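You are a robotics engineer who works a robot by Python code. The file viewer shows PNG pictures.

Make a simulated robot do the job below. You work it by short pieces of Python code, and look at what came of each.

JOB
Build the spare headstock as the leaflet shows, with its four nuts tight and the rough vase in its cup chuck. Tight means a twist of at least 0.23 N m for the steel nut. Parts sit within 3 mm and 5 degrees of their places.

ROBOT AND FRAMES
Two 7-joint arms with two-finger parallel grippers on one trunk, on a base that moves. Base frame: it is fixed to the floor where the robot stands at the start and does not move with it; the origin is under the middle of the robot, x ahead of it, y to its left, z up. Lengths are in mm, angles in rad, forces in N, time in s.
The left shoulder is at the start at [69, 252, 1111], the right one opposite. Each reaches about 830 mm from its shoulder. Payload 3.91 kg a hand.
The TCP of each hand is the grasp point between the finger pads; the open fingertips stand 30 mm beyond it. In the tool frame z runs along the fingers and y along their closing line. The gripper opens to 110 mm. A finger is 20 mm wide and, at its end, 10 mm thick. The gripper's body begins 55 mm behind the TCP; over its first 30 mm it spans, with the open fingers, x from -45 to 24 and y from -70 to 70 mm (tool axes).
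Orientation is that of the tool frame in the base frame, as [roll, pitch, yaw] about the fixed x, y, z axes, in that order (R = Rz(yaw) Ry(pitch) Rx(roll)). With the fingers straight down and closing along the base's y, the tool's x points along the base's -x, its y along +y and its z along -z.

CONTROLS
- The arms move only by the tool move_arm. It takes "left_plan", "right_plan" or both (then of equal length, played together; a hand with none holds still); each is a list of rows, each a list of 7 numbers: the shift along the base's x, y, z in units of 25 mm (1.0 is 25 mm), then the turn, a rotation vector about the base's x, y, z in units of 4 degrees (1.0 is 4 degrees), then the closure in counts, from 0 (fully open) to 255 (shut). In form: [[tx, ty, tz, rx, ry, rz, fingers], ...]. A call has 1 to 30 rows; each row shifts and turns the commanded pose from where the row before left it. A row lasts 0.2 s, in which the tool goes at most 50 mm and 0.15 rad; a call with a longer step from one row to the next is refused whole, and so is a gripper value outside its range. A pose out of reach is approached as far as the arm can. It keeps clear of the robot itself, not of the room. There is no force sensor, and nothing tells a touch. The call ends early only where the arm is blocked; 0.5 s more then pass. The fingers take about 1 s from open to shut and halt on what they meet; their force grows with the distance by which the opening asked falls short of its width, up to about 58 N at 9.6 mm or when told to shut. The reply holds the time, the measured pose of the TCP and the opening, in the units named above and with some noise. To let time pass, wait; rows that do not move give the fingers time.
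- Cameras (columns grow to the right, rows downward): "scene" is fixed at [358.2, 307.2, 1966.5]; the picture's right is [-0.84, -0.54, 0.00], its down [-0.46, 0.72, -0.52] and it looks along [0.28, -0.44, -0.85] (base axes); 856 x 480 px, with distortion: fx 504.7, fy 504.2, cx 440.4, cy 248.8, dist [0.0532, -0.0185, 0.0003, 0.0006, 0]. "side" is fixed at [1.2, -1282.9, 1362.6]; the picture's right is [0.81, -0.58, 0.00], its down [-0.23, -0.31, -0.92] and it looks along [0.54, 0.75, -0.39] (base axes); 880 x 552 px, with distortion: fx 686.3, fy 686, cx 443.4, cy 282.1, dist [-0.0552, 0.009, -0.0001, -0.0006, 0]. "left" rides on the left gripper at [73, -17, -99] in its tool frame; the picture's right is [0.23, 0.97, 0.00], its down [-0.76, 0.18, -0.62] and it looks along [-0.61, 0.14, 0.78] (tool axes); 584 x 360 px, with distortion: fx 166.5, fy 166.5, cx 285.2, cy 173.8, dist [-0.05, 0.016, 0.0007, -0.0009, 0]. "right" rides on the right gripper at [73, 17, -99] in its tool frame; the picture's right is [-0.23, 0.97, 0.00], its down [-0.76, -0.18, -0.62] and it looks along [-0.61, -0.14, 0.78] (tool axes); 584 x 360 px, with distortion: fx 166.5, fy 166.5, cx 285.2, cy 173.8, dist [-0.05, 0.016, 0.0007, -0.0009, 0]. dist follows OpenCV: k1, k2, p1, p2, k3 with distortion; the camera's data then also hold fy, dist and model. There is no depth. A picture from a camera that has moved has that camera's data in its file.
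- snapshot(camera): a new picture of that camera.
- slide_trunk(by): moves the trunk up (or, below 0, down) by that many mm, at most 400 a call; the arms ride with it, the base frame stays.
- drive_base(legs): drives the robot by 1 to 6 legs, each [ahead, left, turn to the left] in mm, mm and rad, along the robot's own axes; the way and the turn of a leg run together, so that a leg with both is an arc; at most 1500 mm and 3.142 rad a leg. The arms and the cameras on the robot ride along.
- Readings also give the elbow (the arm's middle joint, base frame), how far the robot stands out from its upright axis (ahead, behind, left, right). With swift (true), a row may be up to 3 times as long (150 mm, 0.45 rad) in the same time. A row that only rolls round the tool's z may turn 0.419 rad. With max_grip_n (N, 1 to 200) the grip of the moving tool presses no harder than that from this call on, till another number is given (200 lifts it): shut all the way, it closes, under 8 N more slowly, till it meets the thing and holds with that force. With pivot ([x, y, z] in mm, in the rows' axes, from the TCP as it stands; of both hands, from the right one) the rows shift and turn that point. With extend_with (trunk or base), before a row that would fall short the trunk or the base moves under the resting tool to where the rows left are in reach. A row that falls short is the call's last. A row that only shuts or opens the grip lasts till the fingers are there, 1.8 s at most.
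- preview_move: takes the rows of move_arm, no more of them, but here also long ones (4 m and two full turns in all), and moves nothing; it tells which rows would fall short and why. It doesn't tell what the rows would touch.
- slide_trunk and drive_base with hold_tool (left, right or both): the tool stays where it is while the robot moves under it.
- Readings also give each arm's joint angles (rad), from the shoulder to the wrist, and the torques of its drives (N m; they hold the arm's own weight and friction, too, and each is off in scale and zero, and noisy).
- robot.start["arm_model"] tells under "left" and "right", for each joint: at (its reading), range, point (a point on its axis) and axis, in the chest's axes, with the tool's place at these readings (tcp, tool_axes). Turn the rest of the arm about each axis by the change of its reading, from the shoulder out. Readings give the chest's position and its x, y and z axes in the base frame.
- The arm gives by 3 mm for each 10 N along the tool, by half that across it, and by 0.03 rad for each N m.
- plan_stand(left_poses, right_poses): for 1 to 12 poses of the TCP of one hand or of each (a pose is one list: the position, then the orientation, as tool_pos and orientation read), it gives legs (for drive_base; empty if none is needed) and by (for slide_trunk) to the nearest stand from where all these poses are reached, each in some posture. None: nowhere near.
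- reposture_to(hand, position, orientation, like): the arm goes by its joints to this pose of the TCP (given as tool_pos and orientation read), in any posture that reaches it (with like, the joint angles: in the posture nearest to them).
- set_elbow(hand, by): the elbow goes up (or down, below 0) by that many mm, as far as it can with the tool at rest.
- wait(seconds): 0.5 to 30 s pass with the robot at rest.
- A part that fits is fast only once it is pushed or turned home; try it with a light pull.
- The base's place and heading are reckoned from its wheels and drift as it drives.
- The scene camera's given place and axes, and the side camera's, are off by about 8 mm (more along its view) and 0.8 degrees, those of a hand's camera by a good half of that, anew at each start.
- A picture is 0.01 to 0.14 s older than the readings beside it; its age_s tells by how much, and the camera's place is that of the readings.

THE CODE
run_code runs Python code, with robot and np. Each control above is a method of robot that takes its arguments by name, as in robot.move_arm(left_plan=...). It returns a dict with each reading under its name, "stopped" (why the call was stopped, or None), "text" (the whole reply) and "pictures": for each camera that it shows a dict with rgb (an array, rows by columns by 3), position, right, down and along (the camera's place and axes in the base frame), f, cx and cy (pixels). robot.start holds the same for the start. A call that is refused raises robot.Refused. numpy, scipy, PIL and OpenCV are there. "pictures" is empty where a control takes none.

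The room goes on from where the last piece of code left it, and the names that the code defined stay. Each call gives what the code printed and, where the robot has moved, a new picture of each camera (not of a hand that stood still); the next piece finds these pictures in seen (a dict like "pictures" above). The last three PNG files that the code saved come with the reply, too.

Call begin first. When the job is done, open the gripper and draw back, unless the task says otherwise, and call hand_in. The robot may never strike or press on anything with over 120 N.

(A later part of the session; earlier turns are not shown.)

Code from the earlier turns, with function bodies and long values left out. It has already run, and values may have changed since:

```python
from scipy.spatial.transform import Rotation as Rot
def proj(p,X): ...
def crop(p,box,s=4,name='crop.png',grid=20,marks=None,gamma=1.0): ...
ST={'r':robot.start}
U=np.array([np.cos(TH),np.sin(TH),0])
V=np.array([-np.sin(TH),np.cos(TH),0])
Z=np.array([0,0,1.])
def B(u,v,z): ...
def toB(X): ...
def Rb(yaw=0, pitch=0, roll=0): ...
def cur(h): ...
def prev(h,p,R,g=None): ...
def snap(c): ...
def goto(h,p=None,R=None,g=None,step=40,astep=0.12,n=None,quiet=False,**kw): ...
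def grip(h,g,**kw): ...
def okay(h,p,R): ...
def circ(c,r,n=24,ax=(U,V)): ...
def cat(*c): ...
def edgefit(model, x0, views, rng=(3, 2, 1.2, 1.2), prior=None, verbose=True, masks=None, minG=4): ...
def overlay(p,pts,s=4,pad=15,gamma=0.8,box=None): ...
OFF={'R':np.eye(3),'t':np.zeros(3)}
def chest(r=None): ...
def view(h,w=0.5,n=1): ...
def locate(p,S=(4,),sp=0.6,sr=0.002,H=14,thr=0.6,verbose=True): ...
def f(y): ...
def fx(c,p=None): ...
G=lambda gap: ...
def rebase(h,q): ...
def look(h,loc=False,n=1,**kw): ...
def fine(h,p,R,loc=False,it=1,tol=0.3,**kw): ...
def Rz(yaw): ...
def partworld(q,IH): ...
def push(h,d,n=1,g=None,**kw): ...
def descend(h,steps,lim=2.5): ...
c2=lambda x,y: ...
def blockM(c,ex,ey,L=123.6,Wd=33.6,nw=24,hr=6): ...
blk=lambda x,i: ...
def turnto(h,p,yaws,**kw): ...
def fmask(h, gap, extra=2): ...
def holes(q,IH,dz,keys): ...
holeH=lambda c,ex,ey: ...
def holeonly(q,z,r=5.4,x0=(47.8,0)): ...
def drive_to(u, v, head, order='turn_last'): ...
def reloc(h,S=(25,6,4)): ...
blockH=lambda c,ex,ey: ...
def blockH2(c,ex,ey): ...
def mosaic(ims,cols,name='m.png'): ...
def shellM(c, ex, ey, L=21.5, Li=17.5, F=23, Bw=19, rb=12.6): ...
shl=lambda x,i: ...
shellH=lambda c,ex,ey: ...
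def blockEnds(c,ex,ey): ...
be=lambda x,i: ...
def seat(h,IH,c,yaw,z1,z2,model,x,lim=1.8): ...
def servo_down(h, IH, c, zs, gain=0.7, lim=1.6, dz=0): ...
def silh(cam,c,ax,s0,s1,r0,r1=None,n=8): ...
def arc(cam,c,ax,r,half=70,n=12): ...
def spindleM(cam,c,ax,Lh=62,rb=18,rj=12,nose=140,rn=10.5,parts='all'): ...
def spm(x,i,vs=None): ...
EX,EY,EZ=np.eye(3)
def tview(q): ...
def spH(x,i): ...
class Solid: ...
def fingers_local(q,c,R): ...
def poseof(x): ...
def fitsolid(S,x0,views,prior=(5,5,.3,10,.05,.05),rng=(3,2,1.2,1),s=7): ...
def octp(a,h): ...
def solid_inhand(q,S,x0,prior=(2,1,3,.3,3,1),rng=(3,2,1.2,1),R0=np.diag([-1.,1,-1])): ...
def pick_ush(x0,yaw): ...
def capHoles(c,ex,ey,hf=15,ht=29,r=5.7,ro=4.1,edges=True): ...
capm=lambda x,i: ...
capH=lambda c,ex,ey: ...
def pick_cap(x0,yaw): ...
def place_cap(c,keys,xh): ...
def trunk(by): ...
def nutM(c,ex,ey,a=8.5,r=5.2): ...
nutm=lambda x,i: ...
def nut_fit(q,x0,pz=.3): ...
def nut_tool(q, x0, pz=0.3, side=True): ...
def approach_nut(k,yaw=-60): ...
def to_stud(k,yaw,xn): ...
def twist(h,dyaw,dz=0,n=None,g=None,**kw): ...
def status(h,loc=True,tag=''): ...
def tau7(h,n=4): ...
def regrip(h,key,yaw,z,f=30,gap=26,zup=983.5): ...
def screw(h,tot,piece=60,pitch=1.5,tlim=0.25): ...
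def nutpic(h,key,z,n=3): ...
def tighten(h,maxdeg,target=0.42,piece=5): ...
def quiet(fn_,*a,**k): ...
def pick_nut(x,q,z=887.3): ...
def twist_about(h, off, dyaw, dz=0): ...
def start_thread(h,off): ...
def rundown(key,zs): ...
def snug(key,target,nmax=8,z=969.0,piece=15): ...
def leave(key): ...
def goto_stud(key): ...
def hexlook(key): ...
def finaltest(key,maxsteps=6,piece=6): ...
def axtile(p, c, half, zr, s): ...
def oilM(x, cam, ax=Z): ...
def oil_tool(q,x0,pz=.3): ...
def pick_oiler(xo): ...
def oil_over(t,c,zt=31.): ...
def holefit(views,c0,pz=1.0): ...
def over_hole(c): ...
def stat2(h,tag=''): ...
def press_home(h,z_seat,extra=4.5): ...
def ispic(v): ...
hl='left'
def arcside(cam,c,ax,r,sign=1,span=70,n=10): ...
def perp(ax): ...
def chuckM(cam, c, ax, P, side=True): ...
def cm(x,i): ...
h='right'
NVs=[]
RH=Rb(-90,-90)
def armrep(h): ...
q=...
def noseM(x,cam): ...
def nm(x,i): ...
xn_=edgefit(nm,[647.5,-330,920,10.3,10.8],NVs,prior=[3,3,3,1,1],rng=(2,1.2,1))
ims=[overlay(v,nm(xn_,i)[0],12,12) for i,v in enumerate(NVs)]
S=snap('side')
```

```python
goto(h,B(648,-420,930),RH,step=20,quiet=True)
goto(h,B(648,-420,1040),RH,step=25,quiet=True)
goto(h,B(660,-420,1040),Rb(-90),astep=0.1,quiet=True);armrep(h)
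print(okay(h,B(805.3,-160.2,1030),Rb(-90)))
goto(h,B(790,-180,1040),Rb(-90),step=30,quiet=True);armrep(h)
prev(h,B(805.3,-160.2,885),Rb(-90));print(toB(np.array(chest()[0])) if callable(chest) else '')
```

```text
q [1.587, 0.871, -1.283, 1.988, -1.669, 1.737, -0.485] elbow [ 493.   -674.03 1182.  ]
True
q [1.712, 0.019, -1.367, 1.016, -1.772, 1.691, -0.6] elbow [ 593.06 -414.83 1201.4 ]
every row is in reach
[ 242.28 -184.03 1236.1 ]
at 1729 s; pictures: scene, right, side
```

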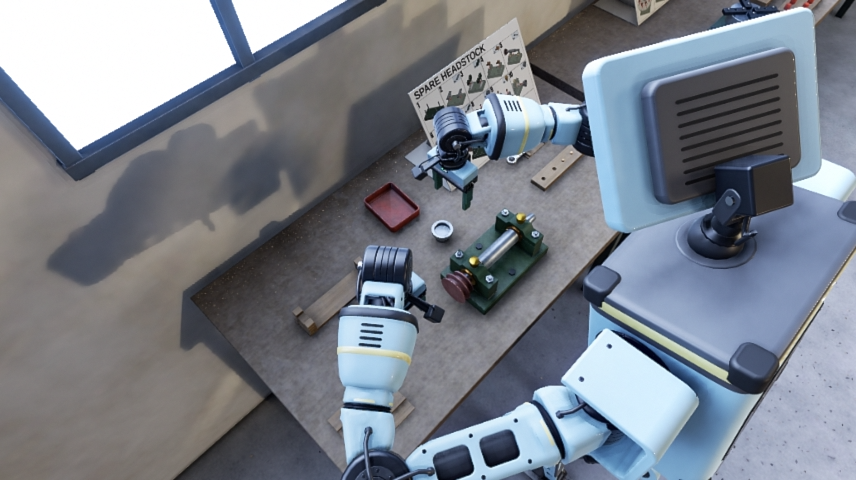

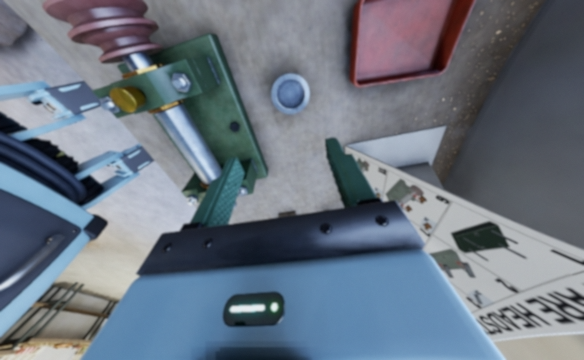

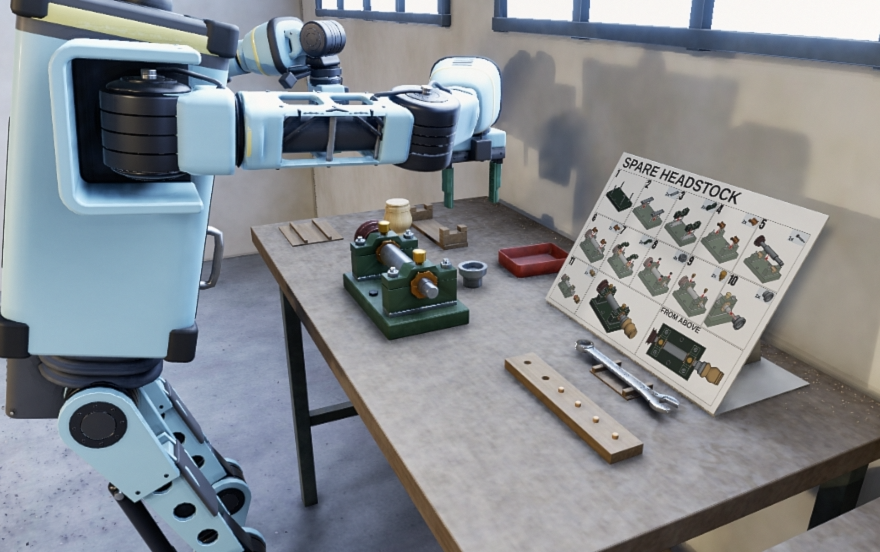

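```python
PC=[28.0,20.2,12.8,18.6,39.5]
q=fine(h,B(805.3,-160.2,930),Rb(-90),loc=True,step=20,g=G(76));armrep(h)
x=edgefit(lambda x,i:chuckM(q['position'],B(*x),-Z,PC,side=False),[805.3,-160.2,880.2],[q],prior=[3,3,.3],rng=(2,1.2,1))
im0=overlay(q,chuckM(q['position'],B(*x),-Z,PC)[0],10,10)
q=fine(h,B(x[0],x[1],885),Rb(-90),loc=True,step=10);armrep(h)
def chuck_tool(q,x0,pz=.3):
    t=tview(q);cam=t['position']
    m=lambda x,i:chuckM(cam,np.array(x[:3]),EZ,PC,side=False)
    x=edgefit(m,x0,[t],prior=[3,3,pz],rng=(2,1.2,1),masks=[fmask('right',q['gap'],1)[0]])
    return x,overlay(t,chuckM(cam,np.array(x[:3]),EZ,PC)[0],10,10)
d=q['tool'][1].T@(B(*x)-q['tool'][0]);print(d)
xt,im1=chuck_tool(q,d)
mosaic([im0,im1],2,'a.png')
```

```text
locate n 35 med px 0.21 shift [-0.56  0.85  0.57] rot [0.07 0.04 0.03] -> tool [ 804.65 -160.62  930.84]
right est [ 804.65 -160.62  930.84] minus cmd [-0.65 -0.42  0.84] rot [-0.34  0.11 -0.04]
locate n 40 med px 0.19 shift [0.42 0.86 0.7 ] rot [ 0.02 -0.03 -0.01] -> tool [ 805.04 -160.22  929.83]
right est [ 805.04 -160.22  929.83] minus cmd [-0.26 -0.02 -0.17] rot [ 0.07 -0.28 -0.06]
q [1.571, -0.119, -1.45, 0.728, -1.85, 1.482, -0.73] elbow [ 579.96 -366.5  1156.5 ]
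fit [ 805.25 -160.22  879.73] used 56 / 56 med px 0.23
locate n 19 med px 0.35 shift [ 0.58 -0.6   0.64] rot [-0.01 -0.01  0.02] -> tool [ 805.31 -159.89  883.8 ]
right est [ 805.31 -159.89  883.8 ] minus cmd [ 0.06  0.33 -1.2 ] rot [ 0.03 -0.15  0.  ]
locate n 18 med px 0.32 shift [0.16 0.3  0.55] rot [ 0.01  0.02 -0.02] -> tool [ 805.84 -160.32  885.87]
right est [ 805.84 -160.32  885.87] minus cmd [ 0.59 -0.1   0.87] rot [ 0.24  0.13 -0.06]
q [1.511, -0.175, -1.471, 0.588, -1.861, 1.4, -0.803] elbow [ 569.95 -350.25 1136.6 ]
[ 0.07 -0.58  6.14]
fit [ 0.21 -0.7   6.15] used 53 / 56 med px 0.25
at 1735 s; pictures: scene, right, side, a.png
```

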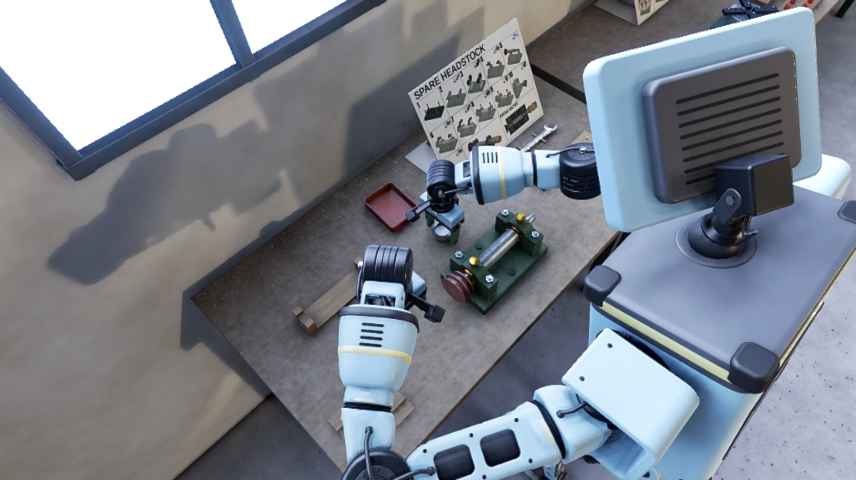

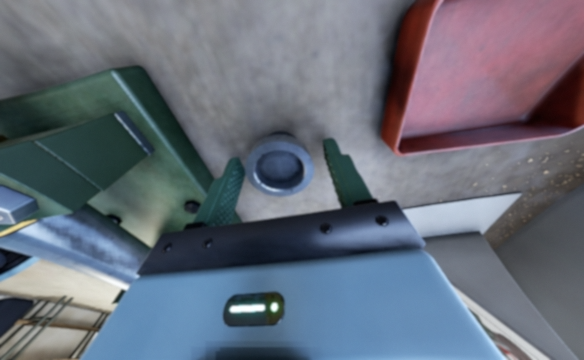

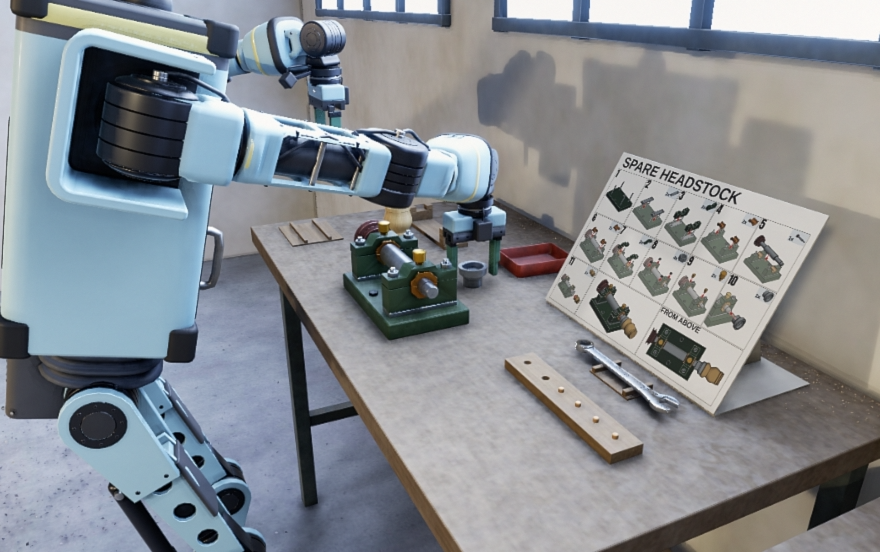

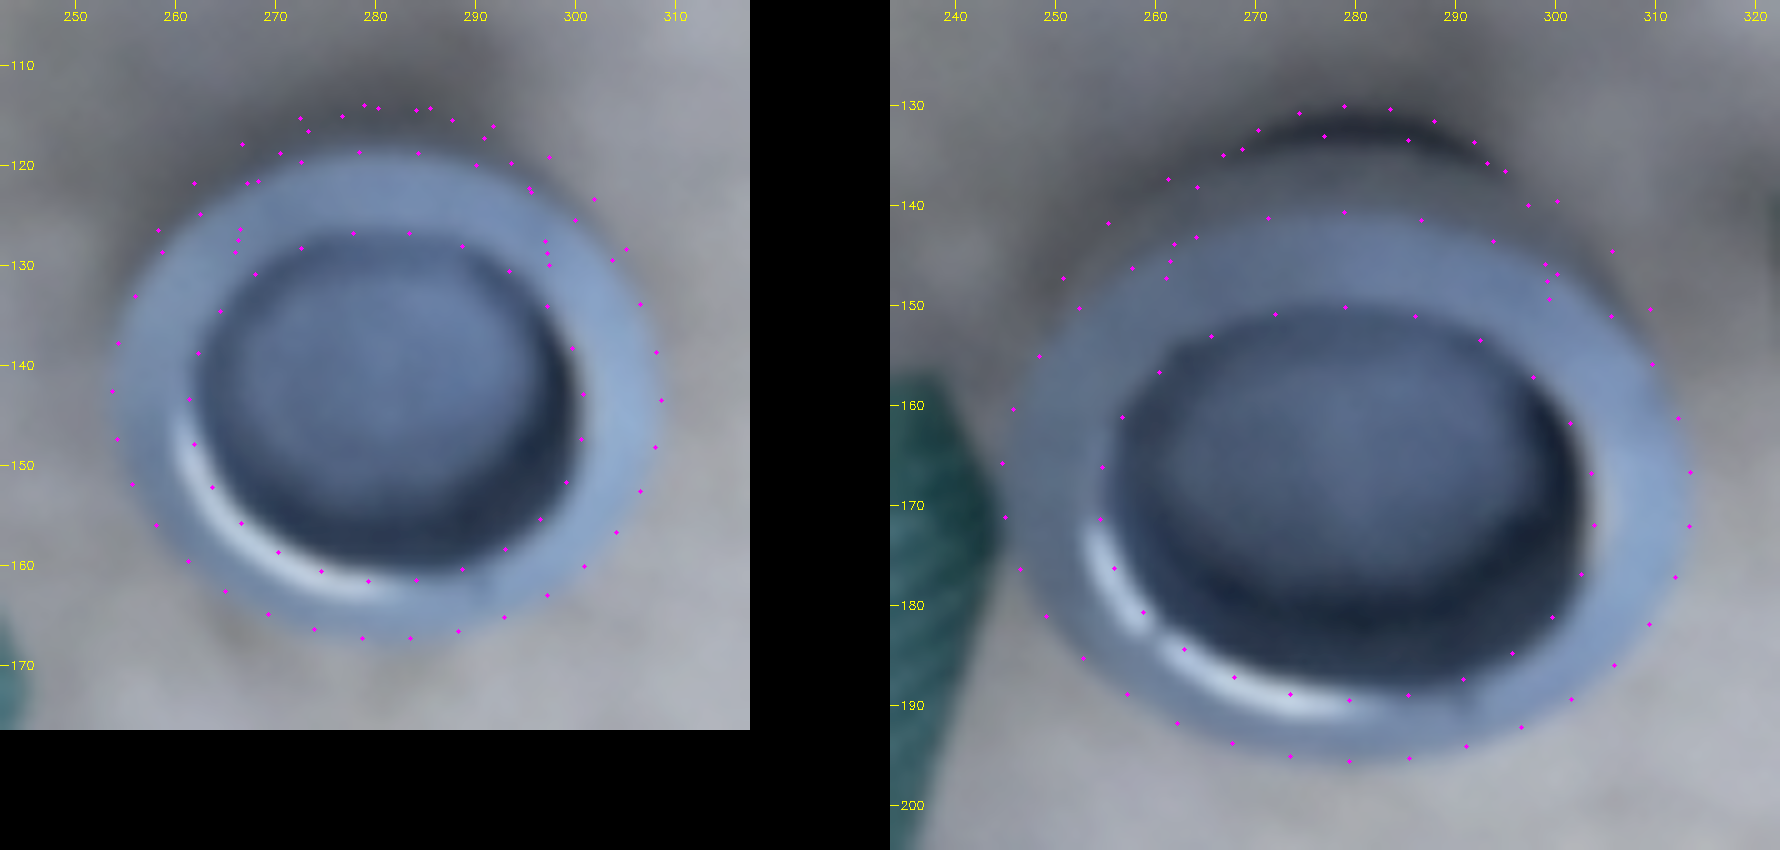

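```python
grip(h,255,max_grip_n=30);grip(h,255,max_grip_n=200)
q=look(h);xt1,im0=chuck_tool(q,xt)
goto(h,cur(h)[0]+Z*10,step=4,quiet=True);goto(h,cur(h)[0]+Z*40,step=10,quiet=True)
q=look(h,n=2);xt2,im1=chuck_tool(q,xt1,pz=1)
S=fx('side');c=q['tool'][0]
mosaic([im0,im1,axtile(S,c,45,(c[2]-60,c[2]+15),8)],3,'a.png')
```

```text
right gap 55.6
right gap 55.4
right est [ 805.55 -160.35  885.47] minus cmd [ 0.3  -0.13  0.47] rot [ 0.23  0.1  -0.03]
fit [0.08 0.42 6.16] used 42 / 56 med px 0.27
right est [ 804.83 -161.1   936.1 ] minus cmd [-0.42 -0.88  1.1 ] rot [ 0.26  0.1  -0.1 ]
fit [-0.03  0.29  6.49] used 42 / 56 med px 0.31
at 1740 s; pictures: scene, right, side, a.png
```

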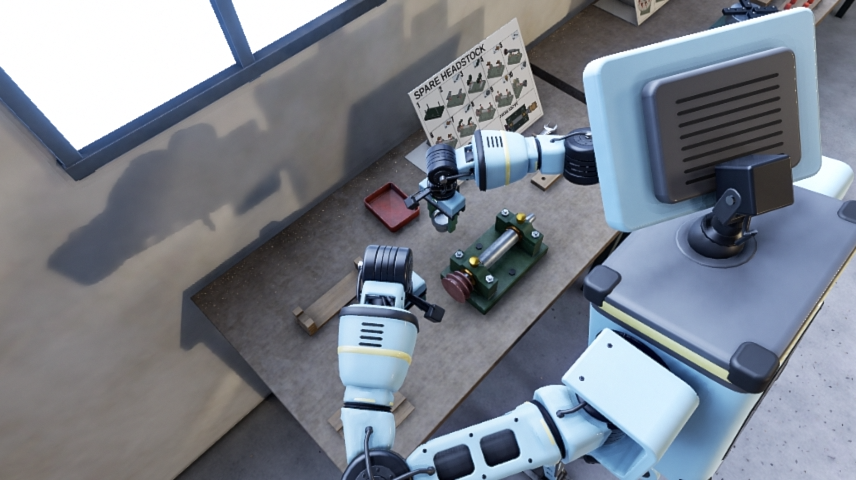

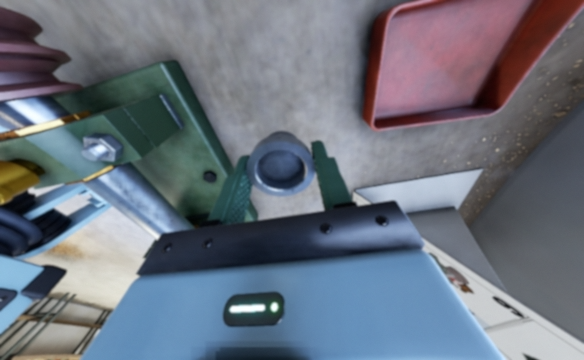

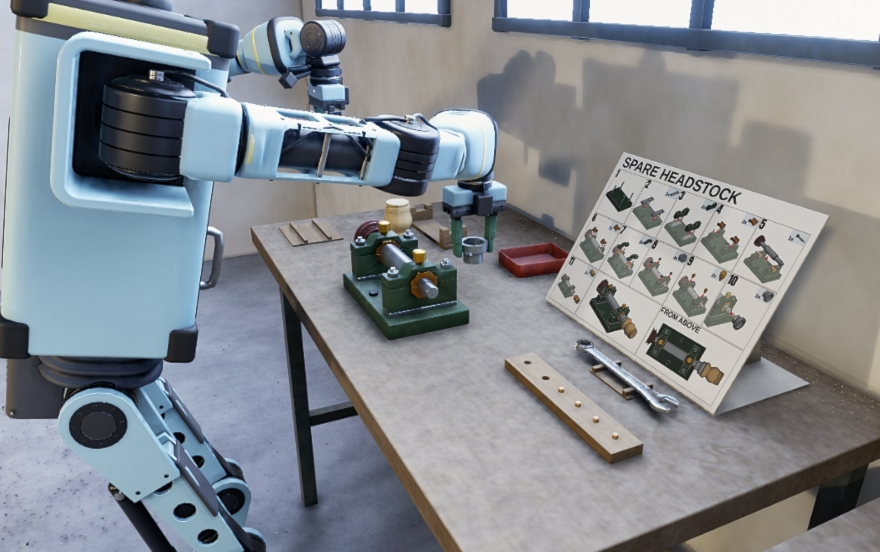

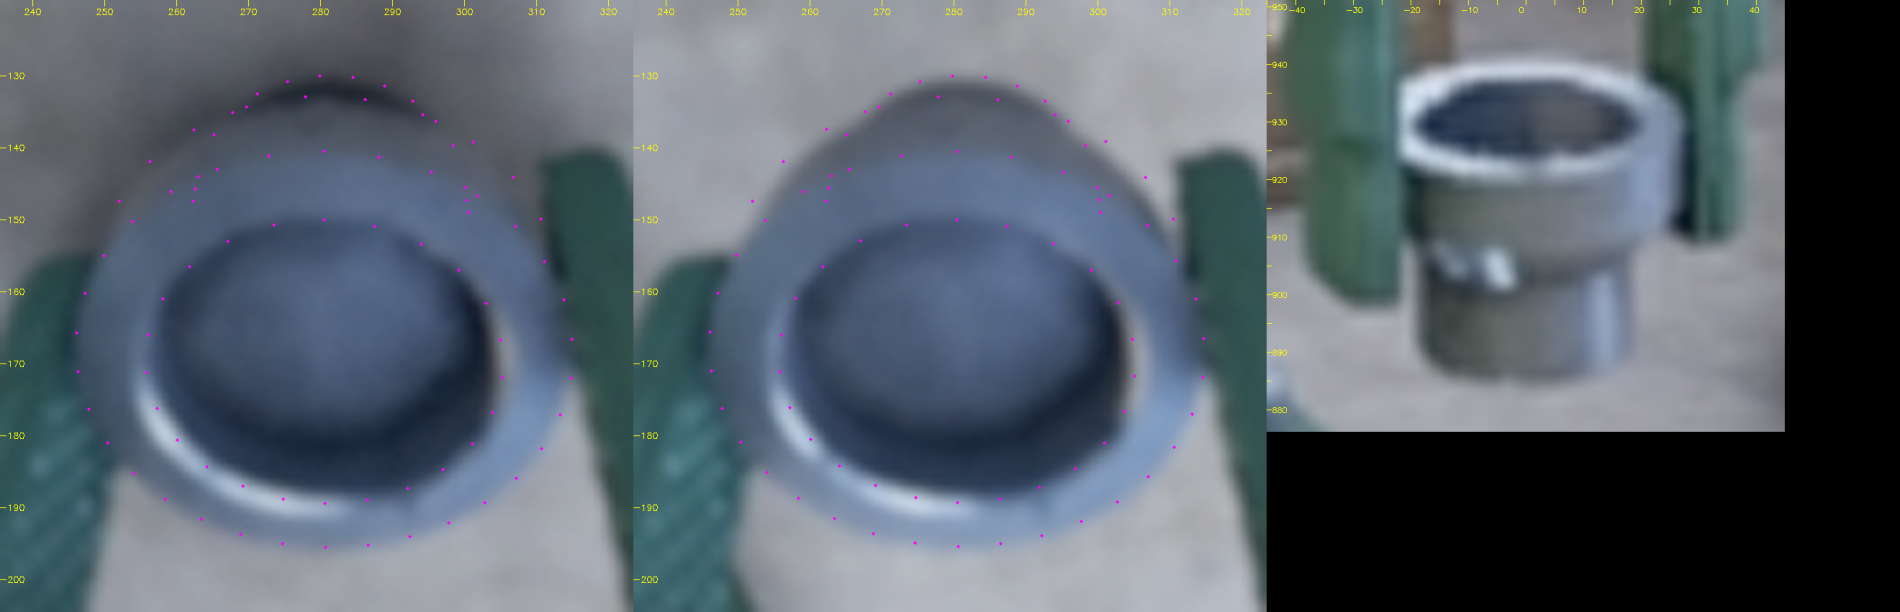

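```python
goto(h,B(790,-180,1050),Rb(-90),step=18,quiet=True)
goto(h,B(660,-430,1050),Rb(-90),step=20,quiet=True)
goto(h,B(648,-430,1030),RH,astep=0.07,quiet=True)
goto(h,B(647,-430,950),RH,step=15,quiet=True)
goto(h,B(647,-410,919),RH,step=10,quiet=True);armrep(h)
q=look(h,True,n=2);xt3,im1=chuck_tool(q,xt2,pz=1)
mosaic([im1],1,'a.png')
print(okay(hl,B(640,-280,1050),Rb(-90)))
```

```text
q [0.707, 0.906, -0.885, 1.426, -0.438, 1.21, -1.943] elbow [ 378.05 -684.29 1038.4 ]
locate n 56 med px 0.14 shift [0.36 1.51 0.38] rot [ 0.04 -0.02 -0.07] -> tool [ 647.01 -408.76  919.35]
right est [ 647.01 -408.76  919.35] minus cmd [0.01 1.24 0.35] rot [-0.17 -0.02  0.14]
fit [-1.07 -0.    7.59] used 43 / 56 med px 0.37
True
at 1753 s; pictures: scene, right, side, a.png
```

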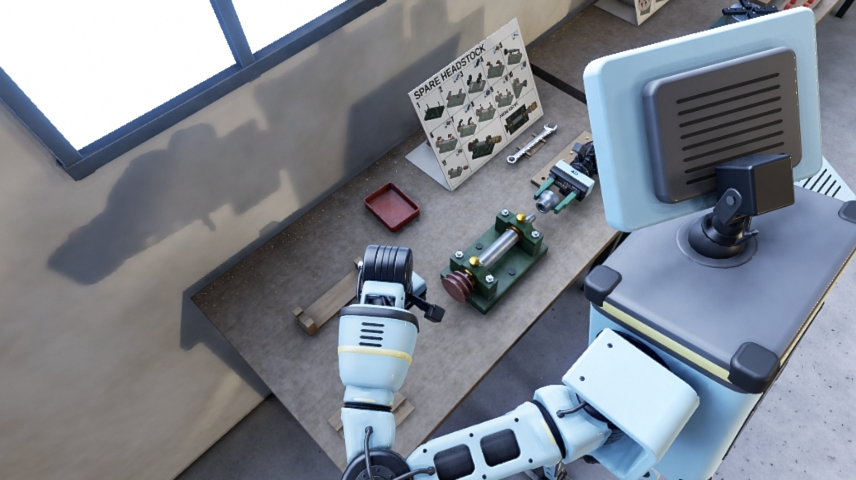

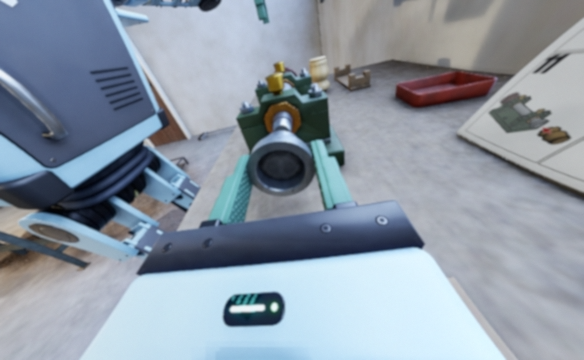

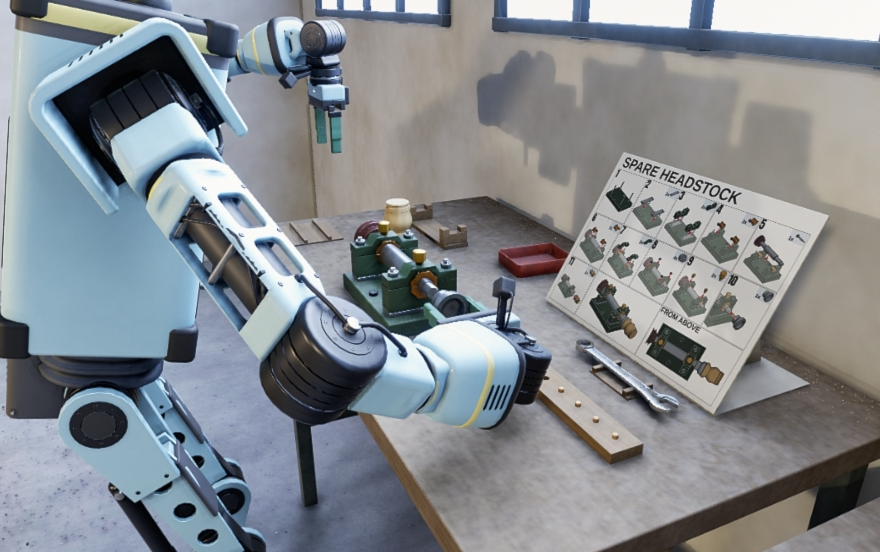

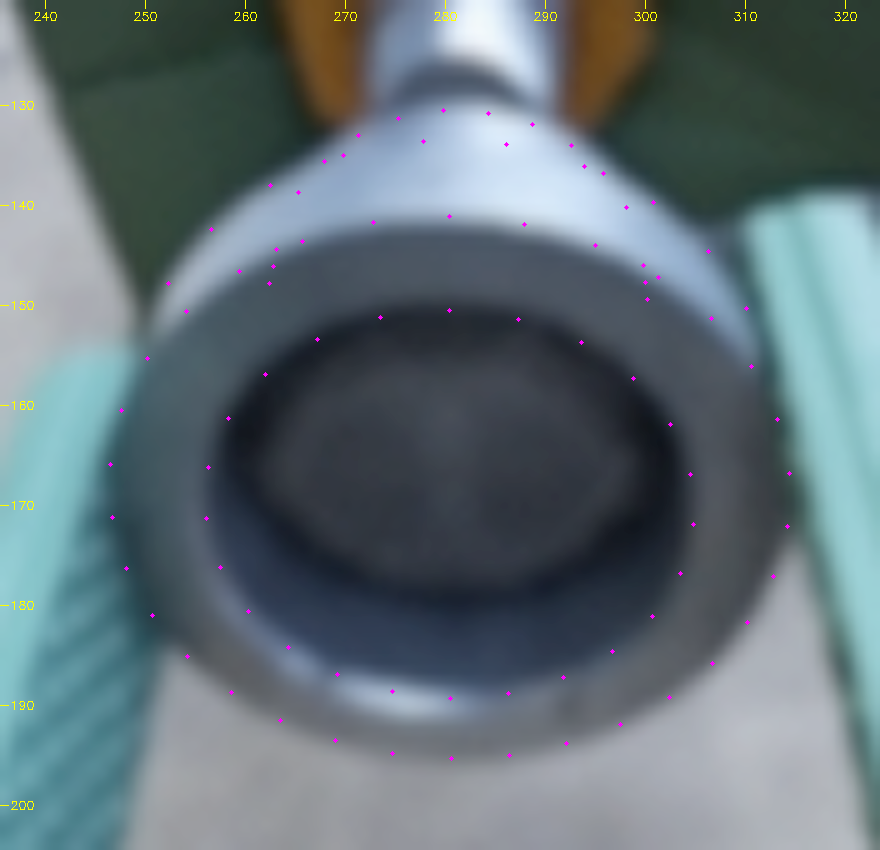

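```python
LVs=[]
goto(hl,B(640,-200,1080),Rb(-90),step=35,quiet=True)
goto(hl,B(648,-285,1030),Rb(-90,15),step=20,quiet=True);LVs.append(look(hl,True,n=3))
if okay(hl,B(635,-345,1015),Rb(0,25)):
    goto(hl,B(640,-320,1050),Rb(-30,15),step=20,quiet=True)
    goto(hl,B(635,-345,1015),Rb(0,25),step=15,quiet=True);LVs.append(look(hl,True,n=3))
ims=[]
for v in LVs:
    c=proj(v,B(647.5,-350,920)[None])[0]
    ims.append(crop(v,(c[0]-60,c[1]-45,c[0]+60,c[1]+45),8,None))
mosaic(ims,2,'a.png')
```

```text
locate n 105 med px 0.08 shift [ 0.81  0.55 -0.14] rot [-0.   -0.05 -0.02] -> tool [ 648.39 -284.62 1028.39]
left est [ 648.39 -284.62 1028.39] minus cmd [ 0.39  0.38 -1.61] rot [ 0.01 -0.14  0.01]
locate n 31 med px 0.14 shift [ 0.33  0.88 -0.19] rot [ 0.12  0.04 -0.  ] -> tool [ 635.03 -345.25 1014.09]
left est [ 635.03 -345.25 1014.09] minus cmd [ 0.03 -0.25 -0.91] rot [ 0.18  0.3  -0.02]
at 1763 s; pictures: scene, right, left, side, a.png
```

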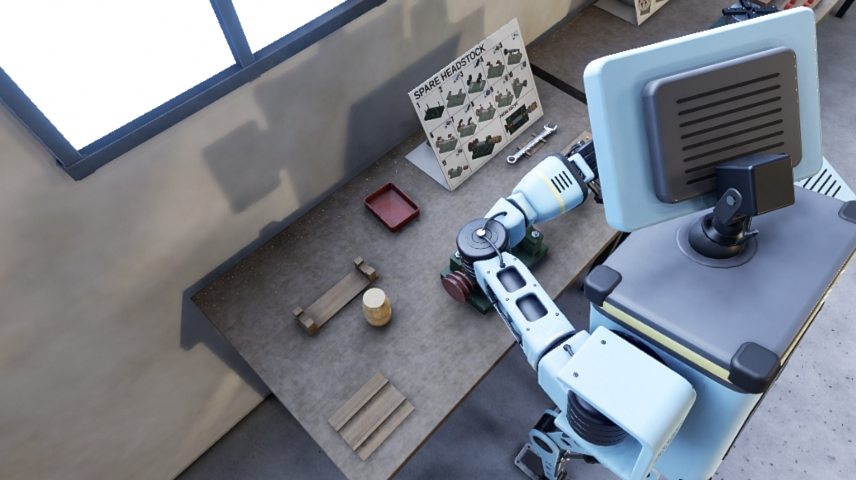

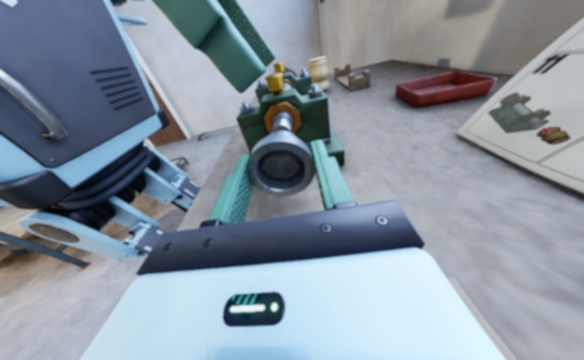

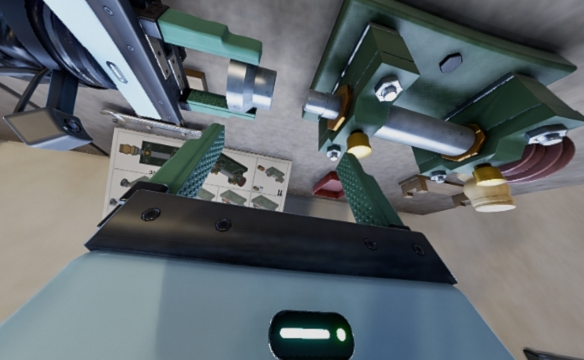

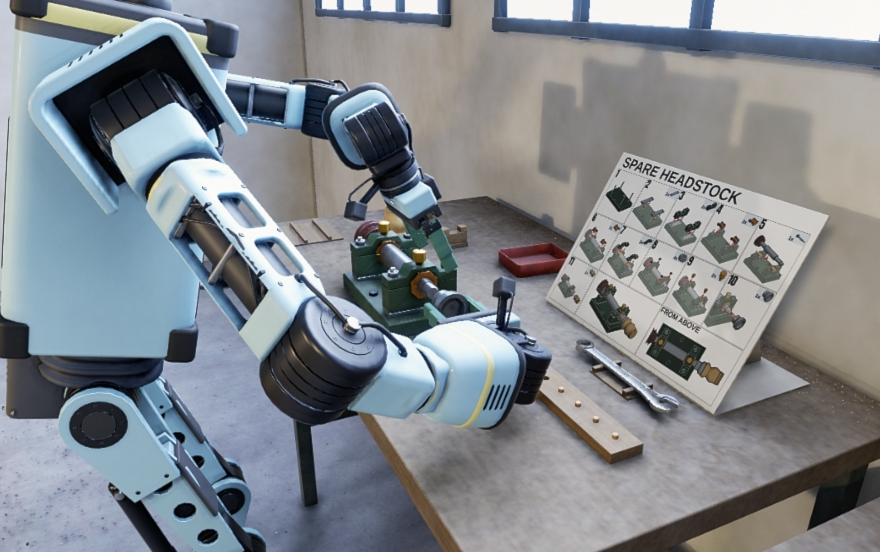

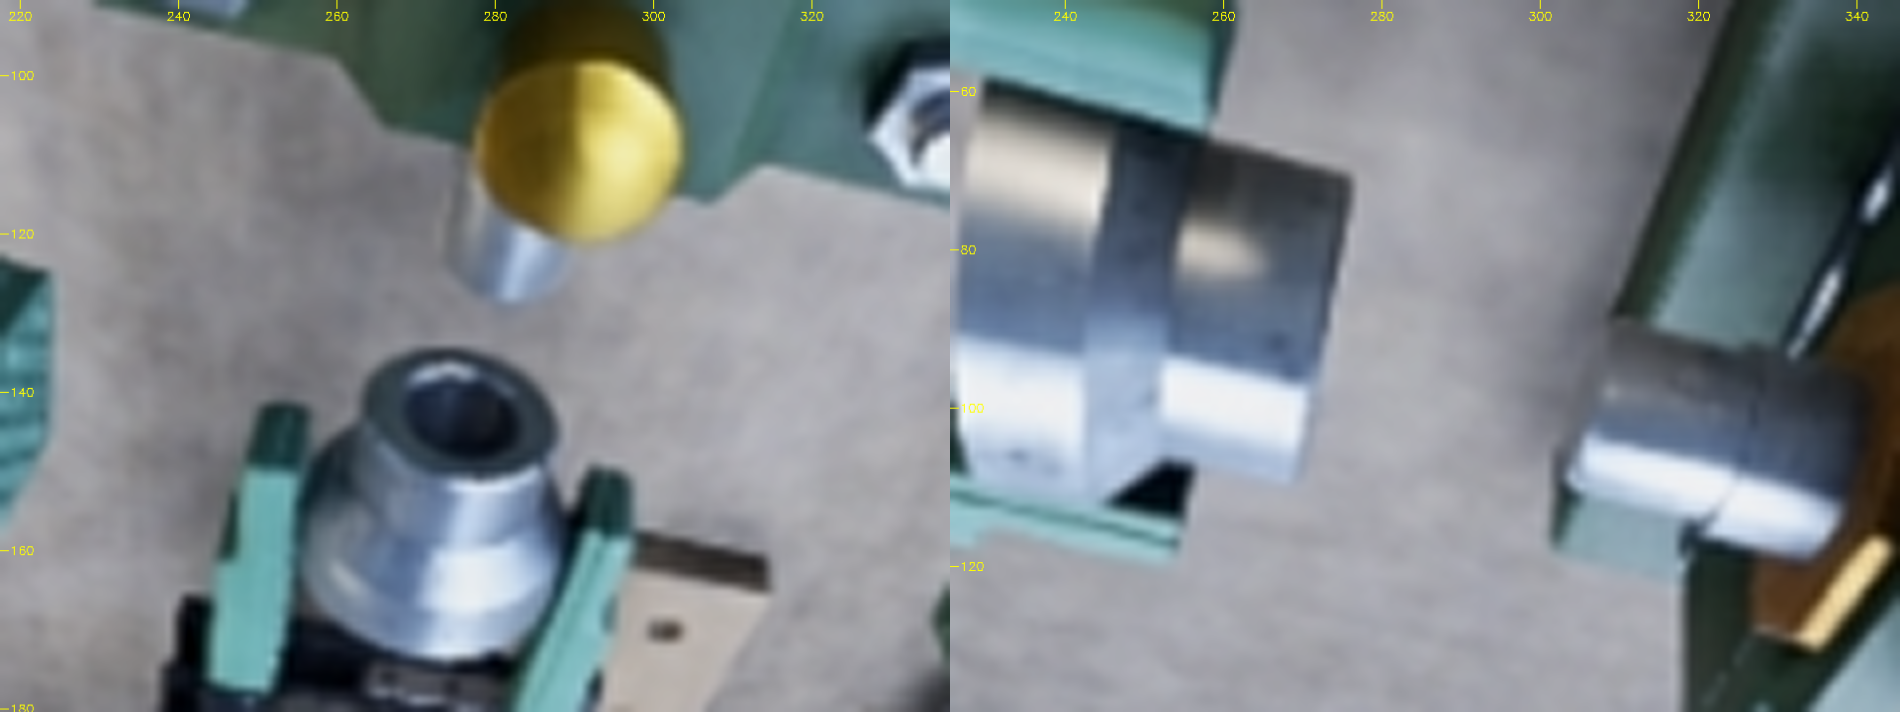

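```python
def axdir(a,b):
    d=V+U*np.tan(np.radians(a))+Z*np.tan(np.radians(b));return d/np.linalg.norm(d)
def neckM(x,cam,i):
    c=B(*x[:3]);ax=axdir(x[3],x[4]);rn=x[5]
    if i==0: return cat(circ(c,rn,24,perp(ax)),arcside(cam,c-ax*39.5,ax,28,span=55),silh(cam,c,ax,-2,-14,rn,n=3))
    return cat(arcside(cam,c,ax,rn,span=80,n=12),silh(cam,c,ax,-1,-15,rn,n=6),arcside(cam,c-ax*39.5,ax,28,span=50,n=8))
def nose2(x,cam,i):
    c=B(*x[:3])
    if i==0: return cat(arcside(cam,c+V*.7,V,x[3],span=80,n=10),silh(cam,c,V,2,9,x[3],n=4))
    return cat(arcside(cam,c,V,x[3]-1,span=70,n=8),silh(cam,c,V,2,17,x[3],n=6))
xk=edgefit(lambda x,i:neckM(x,LVs[i]['position'],i),[647,-363,919,0,0,18.6],LVs,prior=[3,3,3,2,2,.5],rng=(2,1.2,1))
xn_=edgefit(lambda x,i:nose2(x,LVs[i]['position'],i),[647,-328.5,919,11],LVs,prior=[3,3,3,.5],rng=(2,1.2,1))
ims=[]
for i,v in enumerate(LVs):
    pts=np.r_[neckM(xk,v['position'],i)[0],nose2(xn_,v['position'],i)[0]];ims.append(overlay(v,pts,8,9))
mosaic(ims,2,'a.png')
q=look(h,True,n=2);print('neck end in tool',q['tool'][1].T@(B(*xk[:3])-q['tool'][0]))
```

```text
fit [ 646.79 -364.26  918.91   -0.65   -0.44   17.92] used 59 / 72 med px 0.18
fit [ 647.66 -329.05  918.94   10.84] used 35 / 38 med px 0.11
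locate n 54 med px 0.14 shift [ 0.27  1.05 -0.17] rot [-0.01 -0.01 -0.08] -> tool [ 646.87 -408.79  919.54]
right est [ 646.87 -408.79  919.54] minus cmd [-0.13  1.21  0.54] rot [-0.17 -0.03  0.13]
neck end in tool [-0.51  0.02 44.54]
at 1763 s; pictures: scene, side, a.png
```

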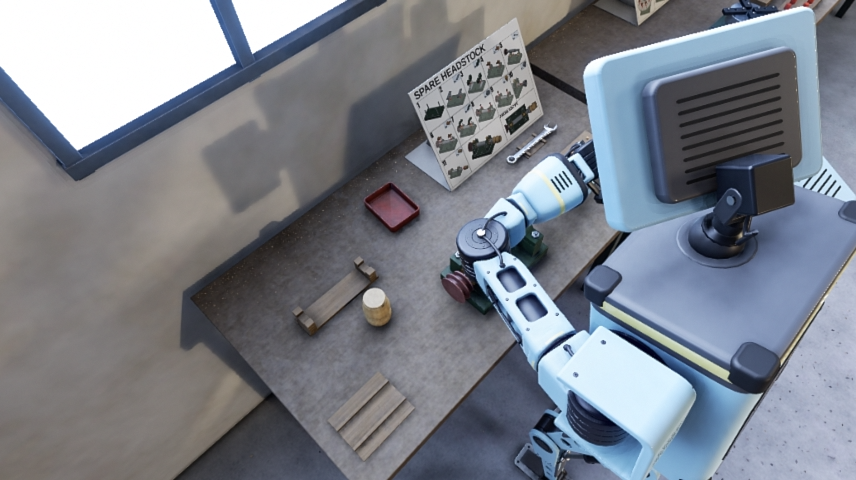

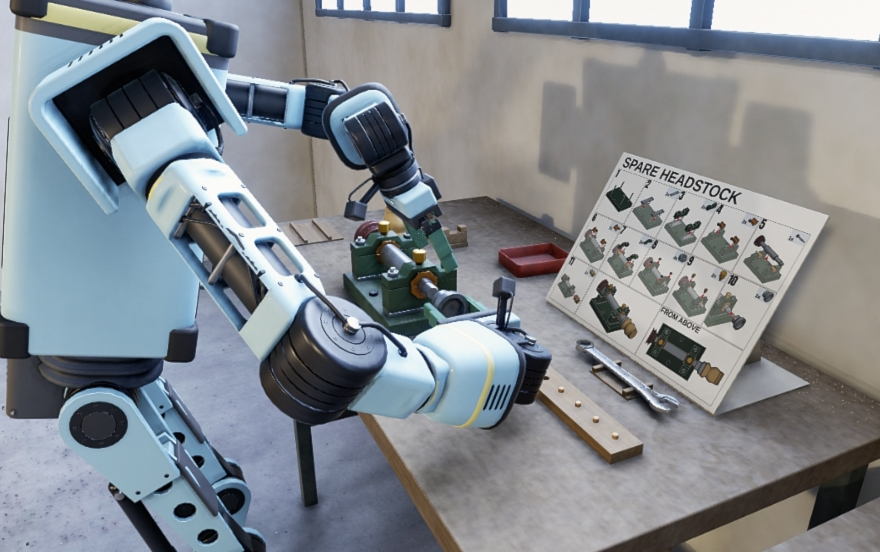

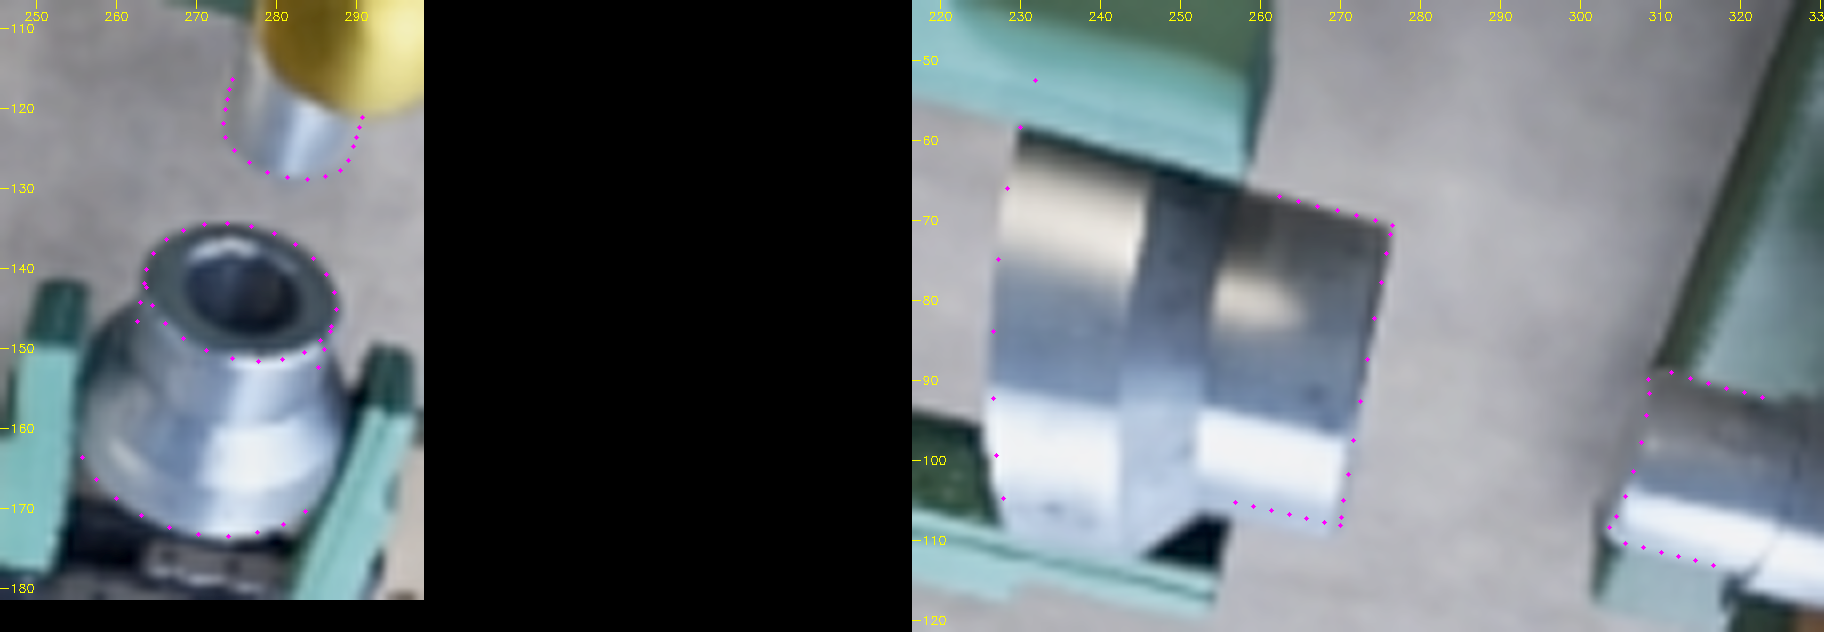

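```python
def servo_v(h,off,uz,vs,gain=0.7,lim=1.5,corr=True):
    off=np.array(off,float)
    def meas():
        q=locate(view(h),verbose=False);t,R=q['tool'];c=toB(t+R@off);lag=toB(t-cur(h)[0]);e=np.array([c[0]-uz[0],c[2]-uz[1]])
        print('part',c,'err',e,'lag',lag,'tau',ST['r'][h+'_joint torques']);return q,c,e,lag
    for v in vs:
        q,c,e,lag=meas()
        if -lag[1]>lim: return False,q
        k=gain if (corr and np.linalg.norm(e)>0.3) else 0
        p0,R0=cur(h);goto(h,p0+B(-k*e[0],v-c[1],-k*e[1]),R0,quiet=True,step=12)
    q,c,e,lag=meas();return -lag[1]<=lim,q
rebase(h,q);RI=Rz(0.1)@RH
goto(h,cur(h)[0],RI,quiet=True)
OFFC=(-0.5,0.0,44.5);AX=(647.66,918.94)
ok,q=servo_v(h,OFFC,AX,[-345,-336,-332,-331])
ql=look(hl,True,n=2)
c=proj(ql,B(647.5,-335,920)[None])[0];crop(ql,(c[0]-60,c[1]-40,c[0]+50,c[1]+40),10,'a.png')
```

```text
part [ 655.89 -365.83  917.83] err [ 8.23 -1.11] lag [ 0.72 -0.76 -1.45] tau [12.47, 7.97, 6.73, 5.36, 1.23, 0.91, -0.07]
part [ 650.31 -344.25  920.23] err [2.65 1.29] lag [ 0.88 -0.    0.22] tau [12.25, 8.36, 6.73, 5.57, 1.23, 0.84, -0.07]
part [ 647.55 -336.1   919.39] err [-0.11  0.45] lag [-0.06 -0.1   0.32] tau [11.86, 7.49, 6.46, 5.82, 1.2, 0.78, -0.02]
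part [ 647.85 -332.71  920.3 ] err [0.19 1.36] lag [ 0.17 -0.81  1.55] tau [11.98, 7.86, 6.22, 5.92, 1.16, 0.79, -0.08]
part [ 647.49 -330.36  918.04] err [-0.17 -0.9 ] lag [-0.09 -0.16  0.22] tau [11.89, 8.12, 6.68, 6.0, 1.14, 0.76, 0.0]
locate n 28 med px 0.11 shift [-0.12  0.8  -0.21] rot [0.11 0.03 0.01] -> tool [ 634.65 -345.23 1014.16]
left est [ 634.65 -345.23 1014.16] minus cmd [-0.35 -0.23 -0.84] rot [ 0.17  0.29 -0.  ]
at 1770 s; pictures: scene, right, side, a.png
```

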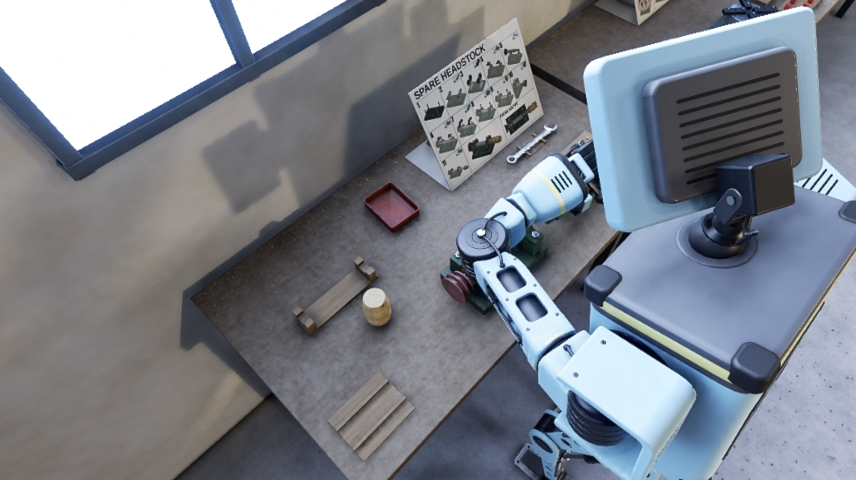

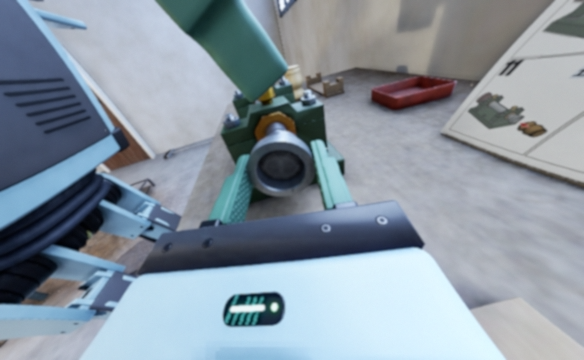

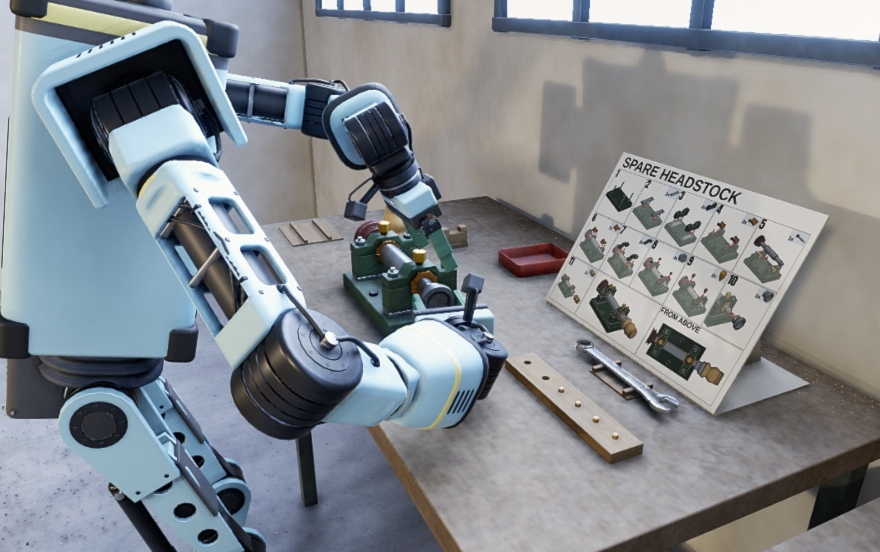

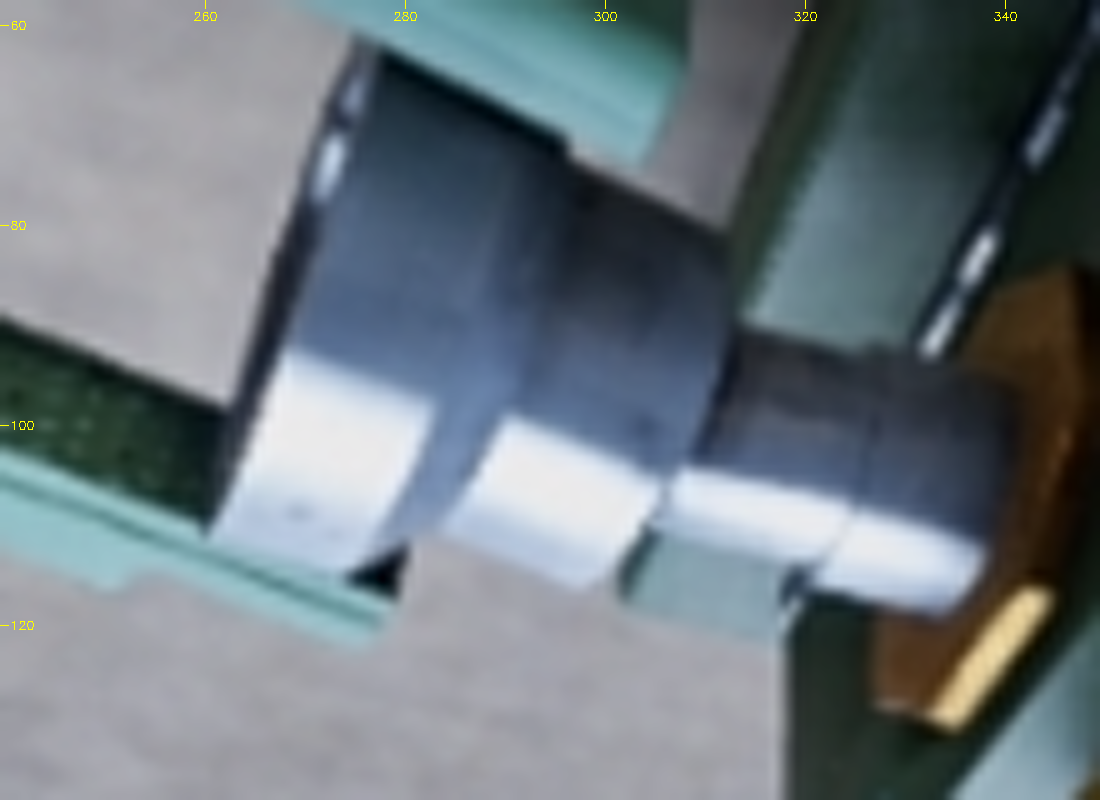

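```python
goto(h,cur(h)[0]-V*20,quiet=True,step=10)
RI=Rot.from_euler('z',0.1,degrees=True).as_matrix()@RH
q=fine(h,B(647.66,-395,919.4),RI,loc=True,step=10,astep=0.06)
print('tool z in bench',toB(q['tool'][1][:,2]*100))
xt4,im1=chuck_tool(q,xt3,pz=1)
rebase(h,q);goto(h,cur(h)[0],RI,quiet=True)
ok,q=servo_v(h,OFFC,AX,[-340,-335,-332])
ql=look(hl,True,n=2)
xk2=edgefit(lambda x,i:neckM(x,ql['position'],1),[647.66,-332,918.94,0,0,17.92],[ql],prior=[.7,3,.7,2,2,.1],rng=(2,1.2,1))
xn2=edgefit(lambda x,i:nose2(x,ql['position'],1),xn_,[ql],prior=[.7,3,.7,.1],rng=(2,1.2,1))
c=proj(ql,B(647.5,-335,920)[None])[0];crop(ql,(c[0]-60,c[1]-40,c[0]+50,c[1]+40),10,'a.png')
```

```text
locate n 50 med px 0.16 shift [0.06 0.82 0.43] rot [-0.02 -0.07  0.01] -> tool [ 647.53 -395.93  920.26]
right est [ 647.53 -395.93  920.26] minus cmd [-0.13 -0.93  0.86] rot [0.21 0.13 0.08]
locate n 52 med px 0.13 shift [0.2  1.4  0.59] rot [-0.   -0.07  0.02] -> tool [ 647.74 -394.93  918.76]
right est [ 647.74 -394.93  918.76] minus cmd [ 0.08  0.07 -0.64] rot [0.23 0.06 0.1 ]
tool z in bench [ -0.35 100.     0.41]
fit [-1.28  0.08  8.15] used 39 / 56 med px 0.41
part [ 647.78 -350.9   918.7 ] err [ 0.12 -0.24] lag [-0.03 -0.46  0.6 ] tau [13.62, 7.49, 6.41, 5.33, 1.44, 0.72, -0.04]
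part [ 647.33 -339.51  918.24] err [-0.33 -0.7 ] lag [-0.58  0.02  0.15] tau [13.85, 7.3, 6.54, 5.62, 1.42, 0.72, -0.08]
part [ 647.89 -335.22  918.04] err [ 0.23 -0.9 ] lag [-0.23 -0.19 -0.54] tau [13.38, 7.66, 6.37, 5.74, 1.46, 0.73, -0.03]
part [ 648.02 -332.14  918.78] err [ 0.36 -0.16] lag [ 0.09 -0.34 -0.44] tau [13.54, 6.97, 6.6, 5.61, 1.42, 0.7, -0.07]
locate n 23 med px 0.11 shift [-0.16  0.65 -0.15] rot [0.09 0.03 0.04] -> tool [ 634.61 -345.37 1014.22]
left est [ 634.61 -345.37 1014.22] minus cmd [-0.39 -0.37 -0.78] rot [0.15 0.3  0.02]
fit [ 647.42 -333.08  920.5     1.08   -1.28   18.67] used 30 / 32 med px 0.12
fit [ 647.52 -330.52  918.93   10.87] used 19 / 20 med px 0.14
at 1778 s; pictures: scene, right, side, a.png
```

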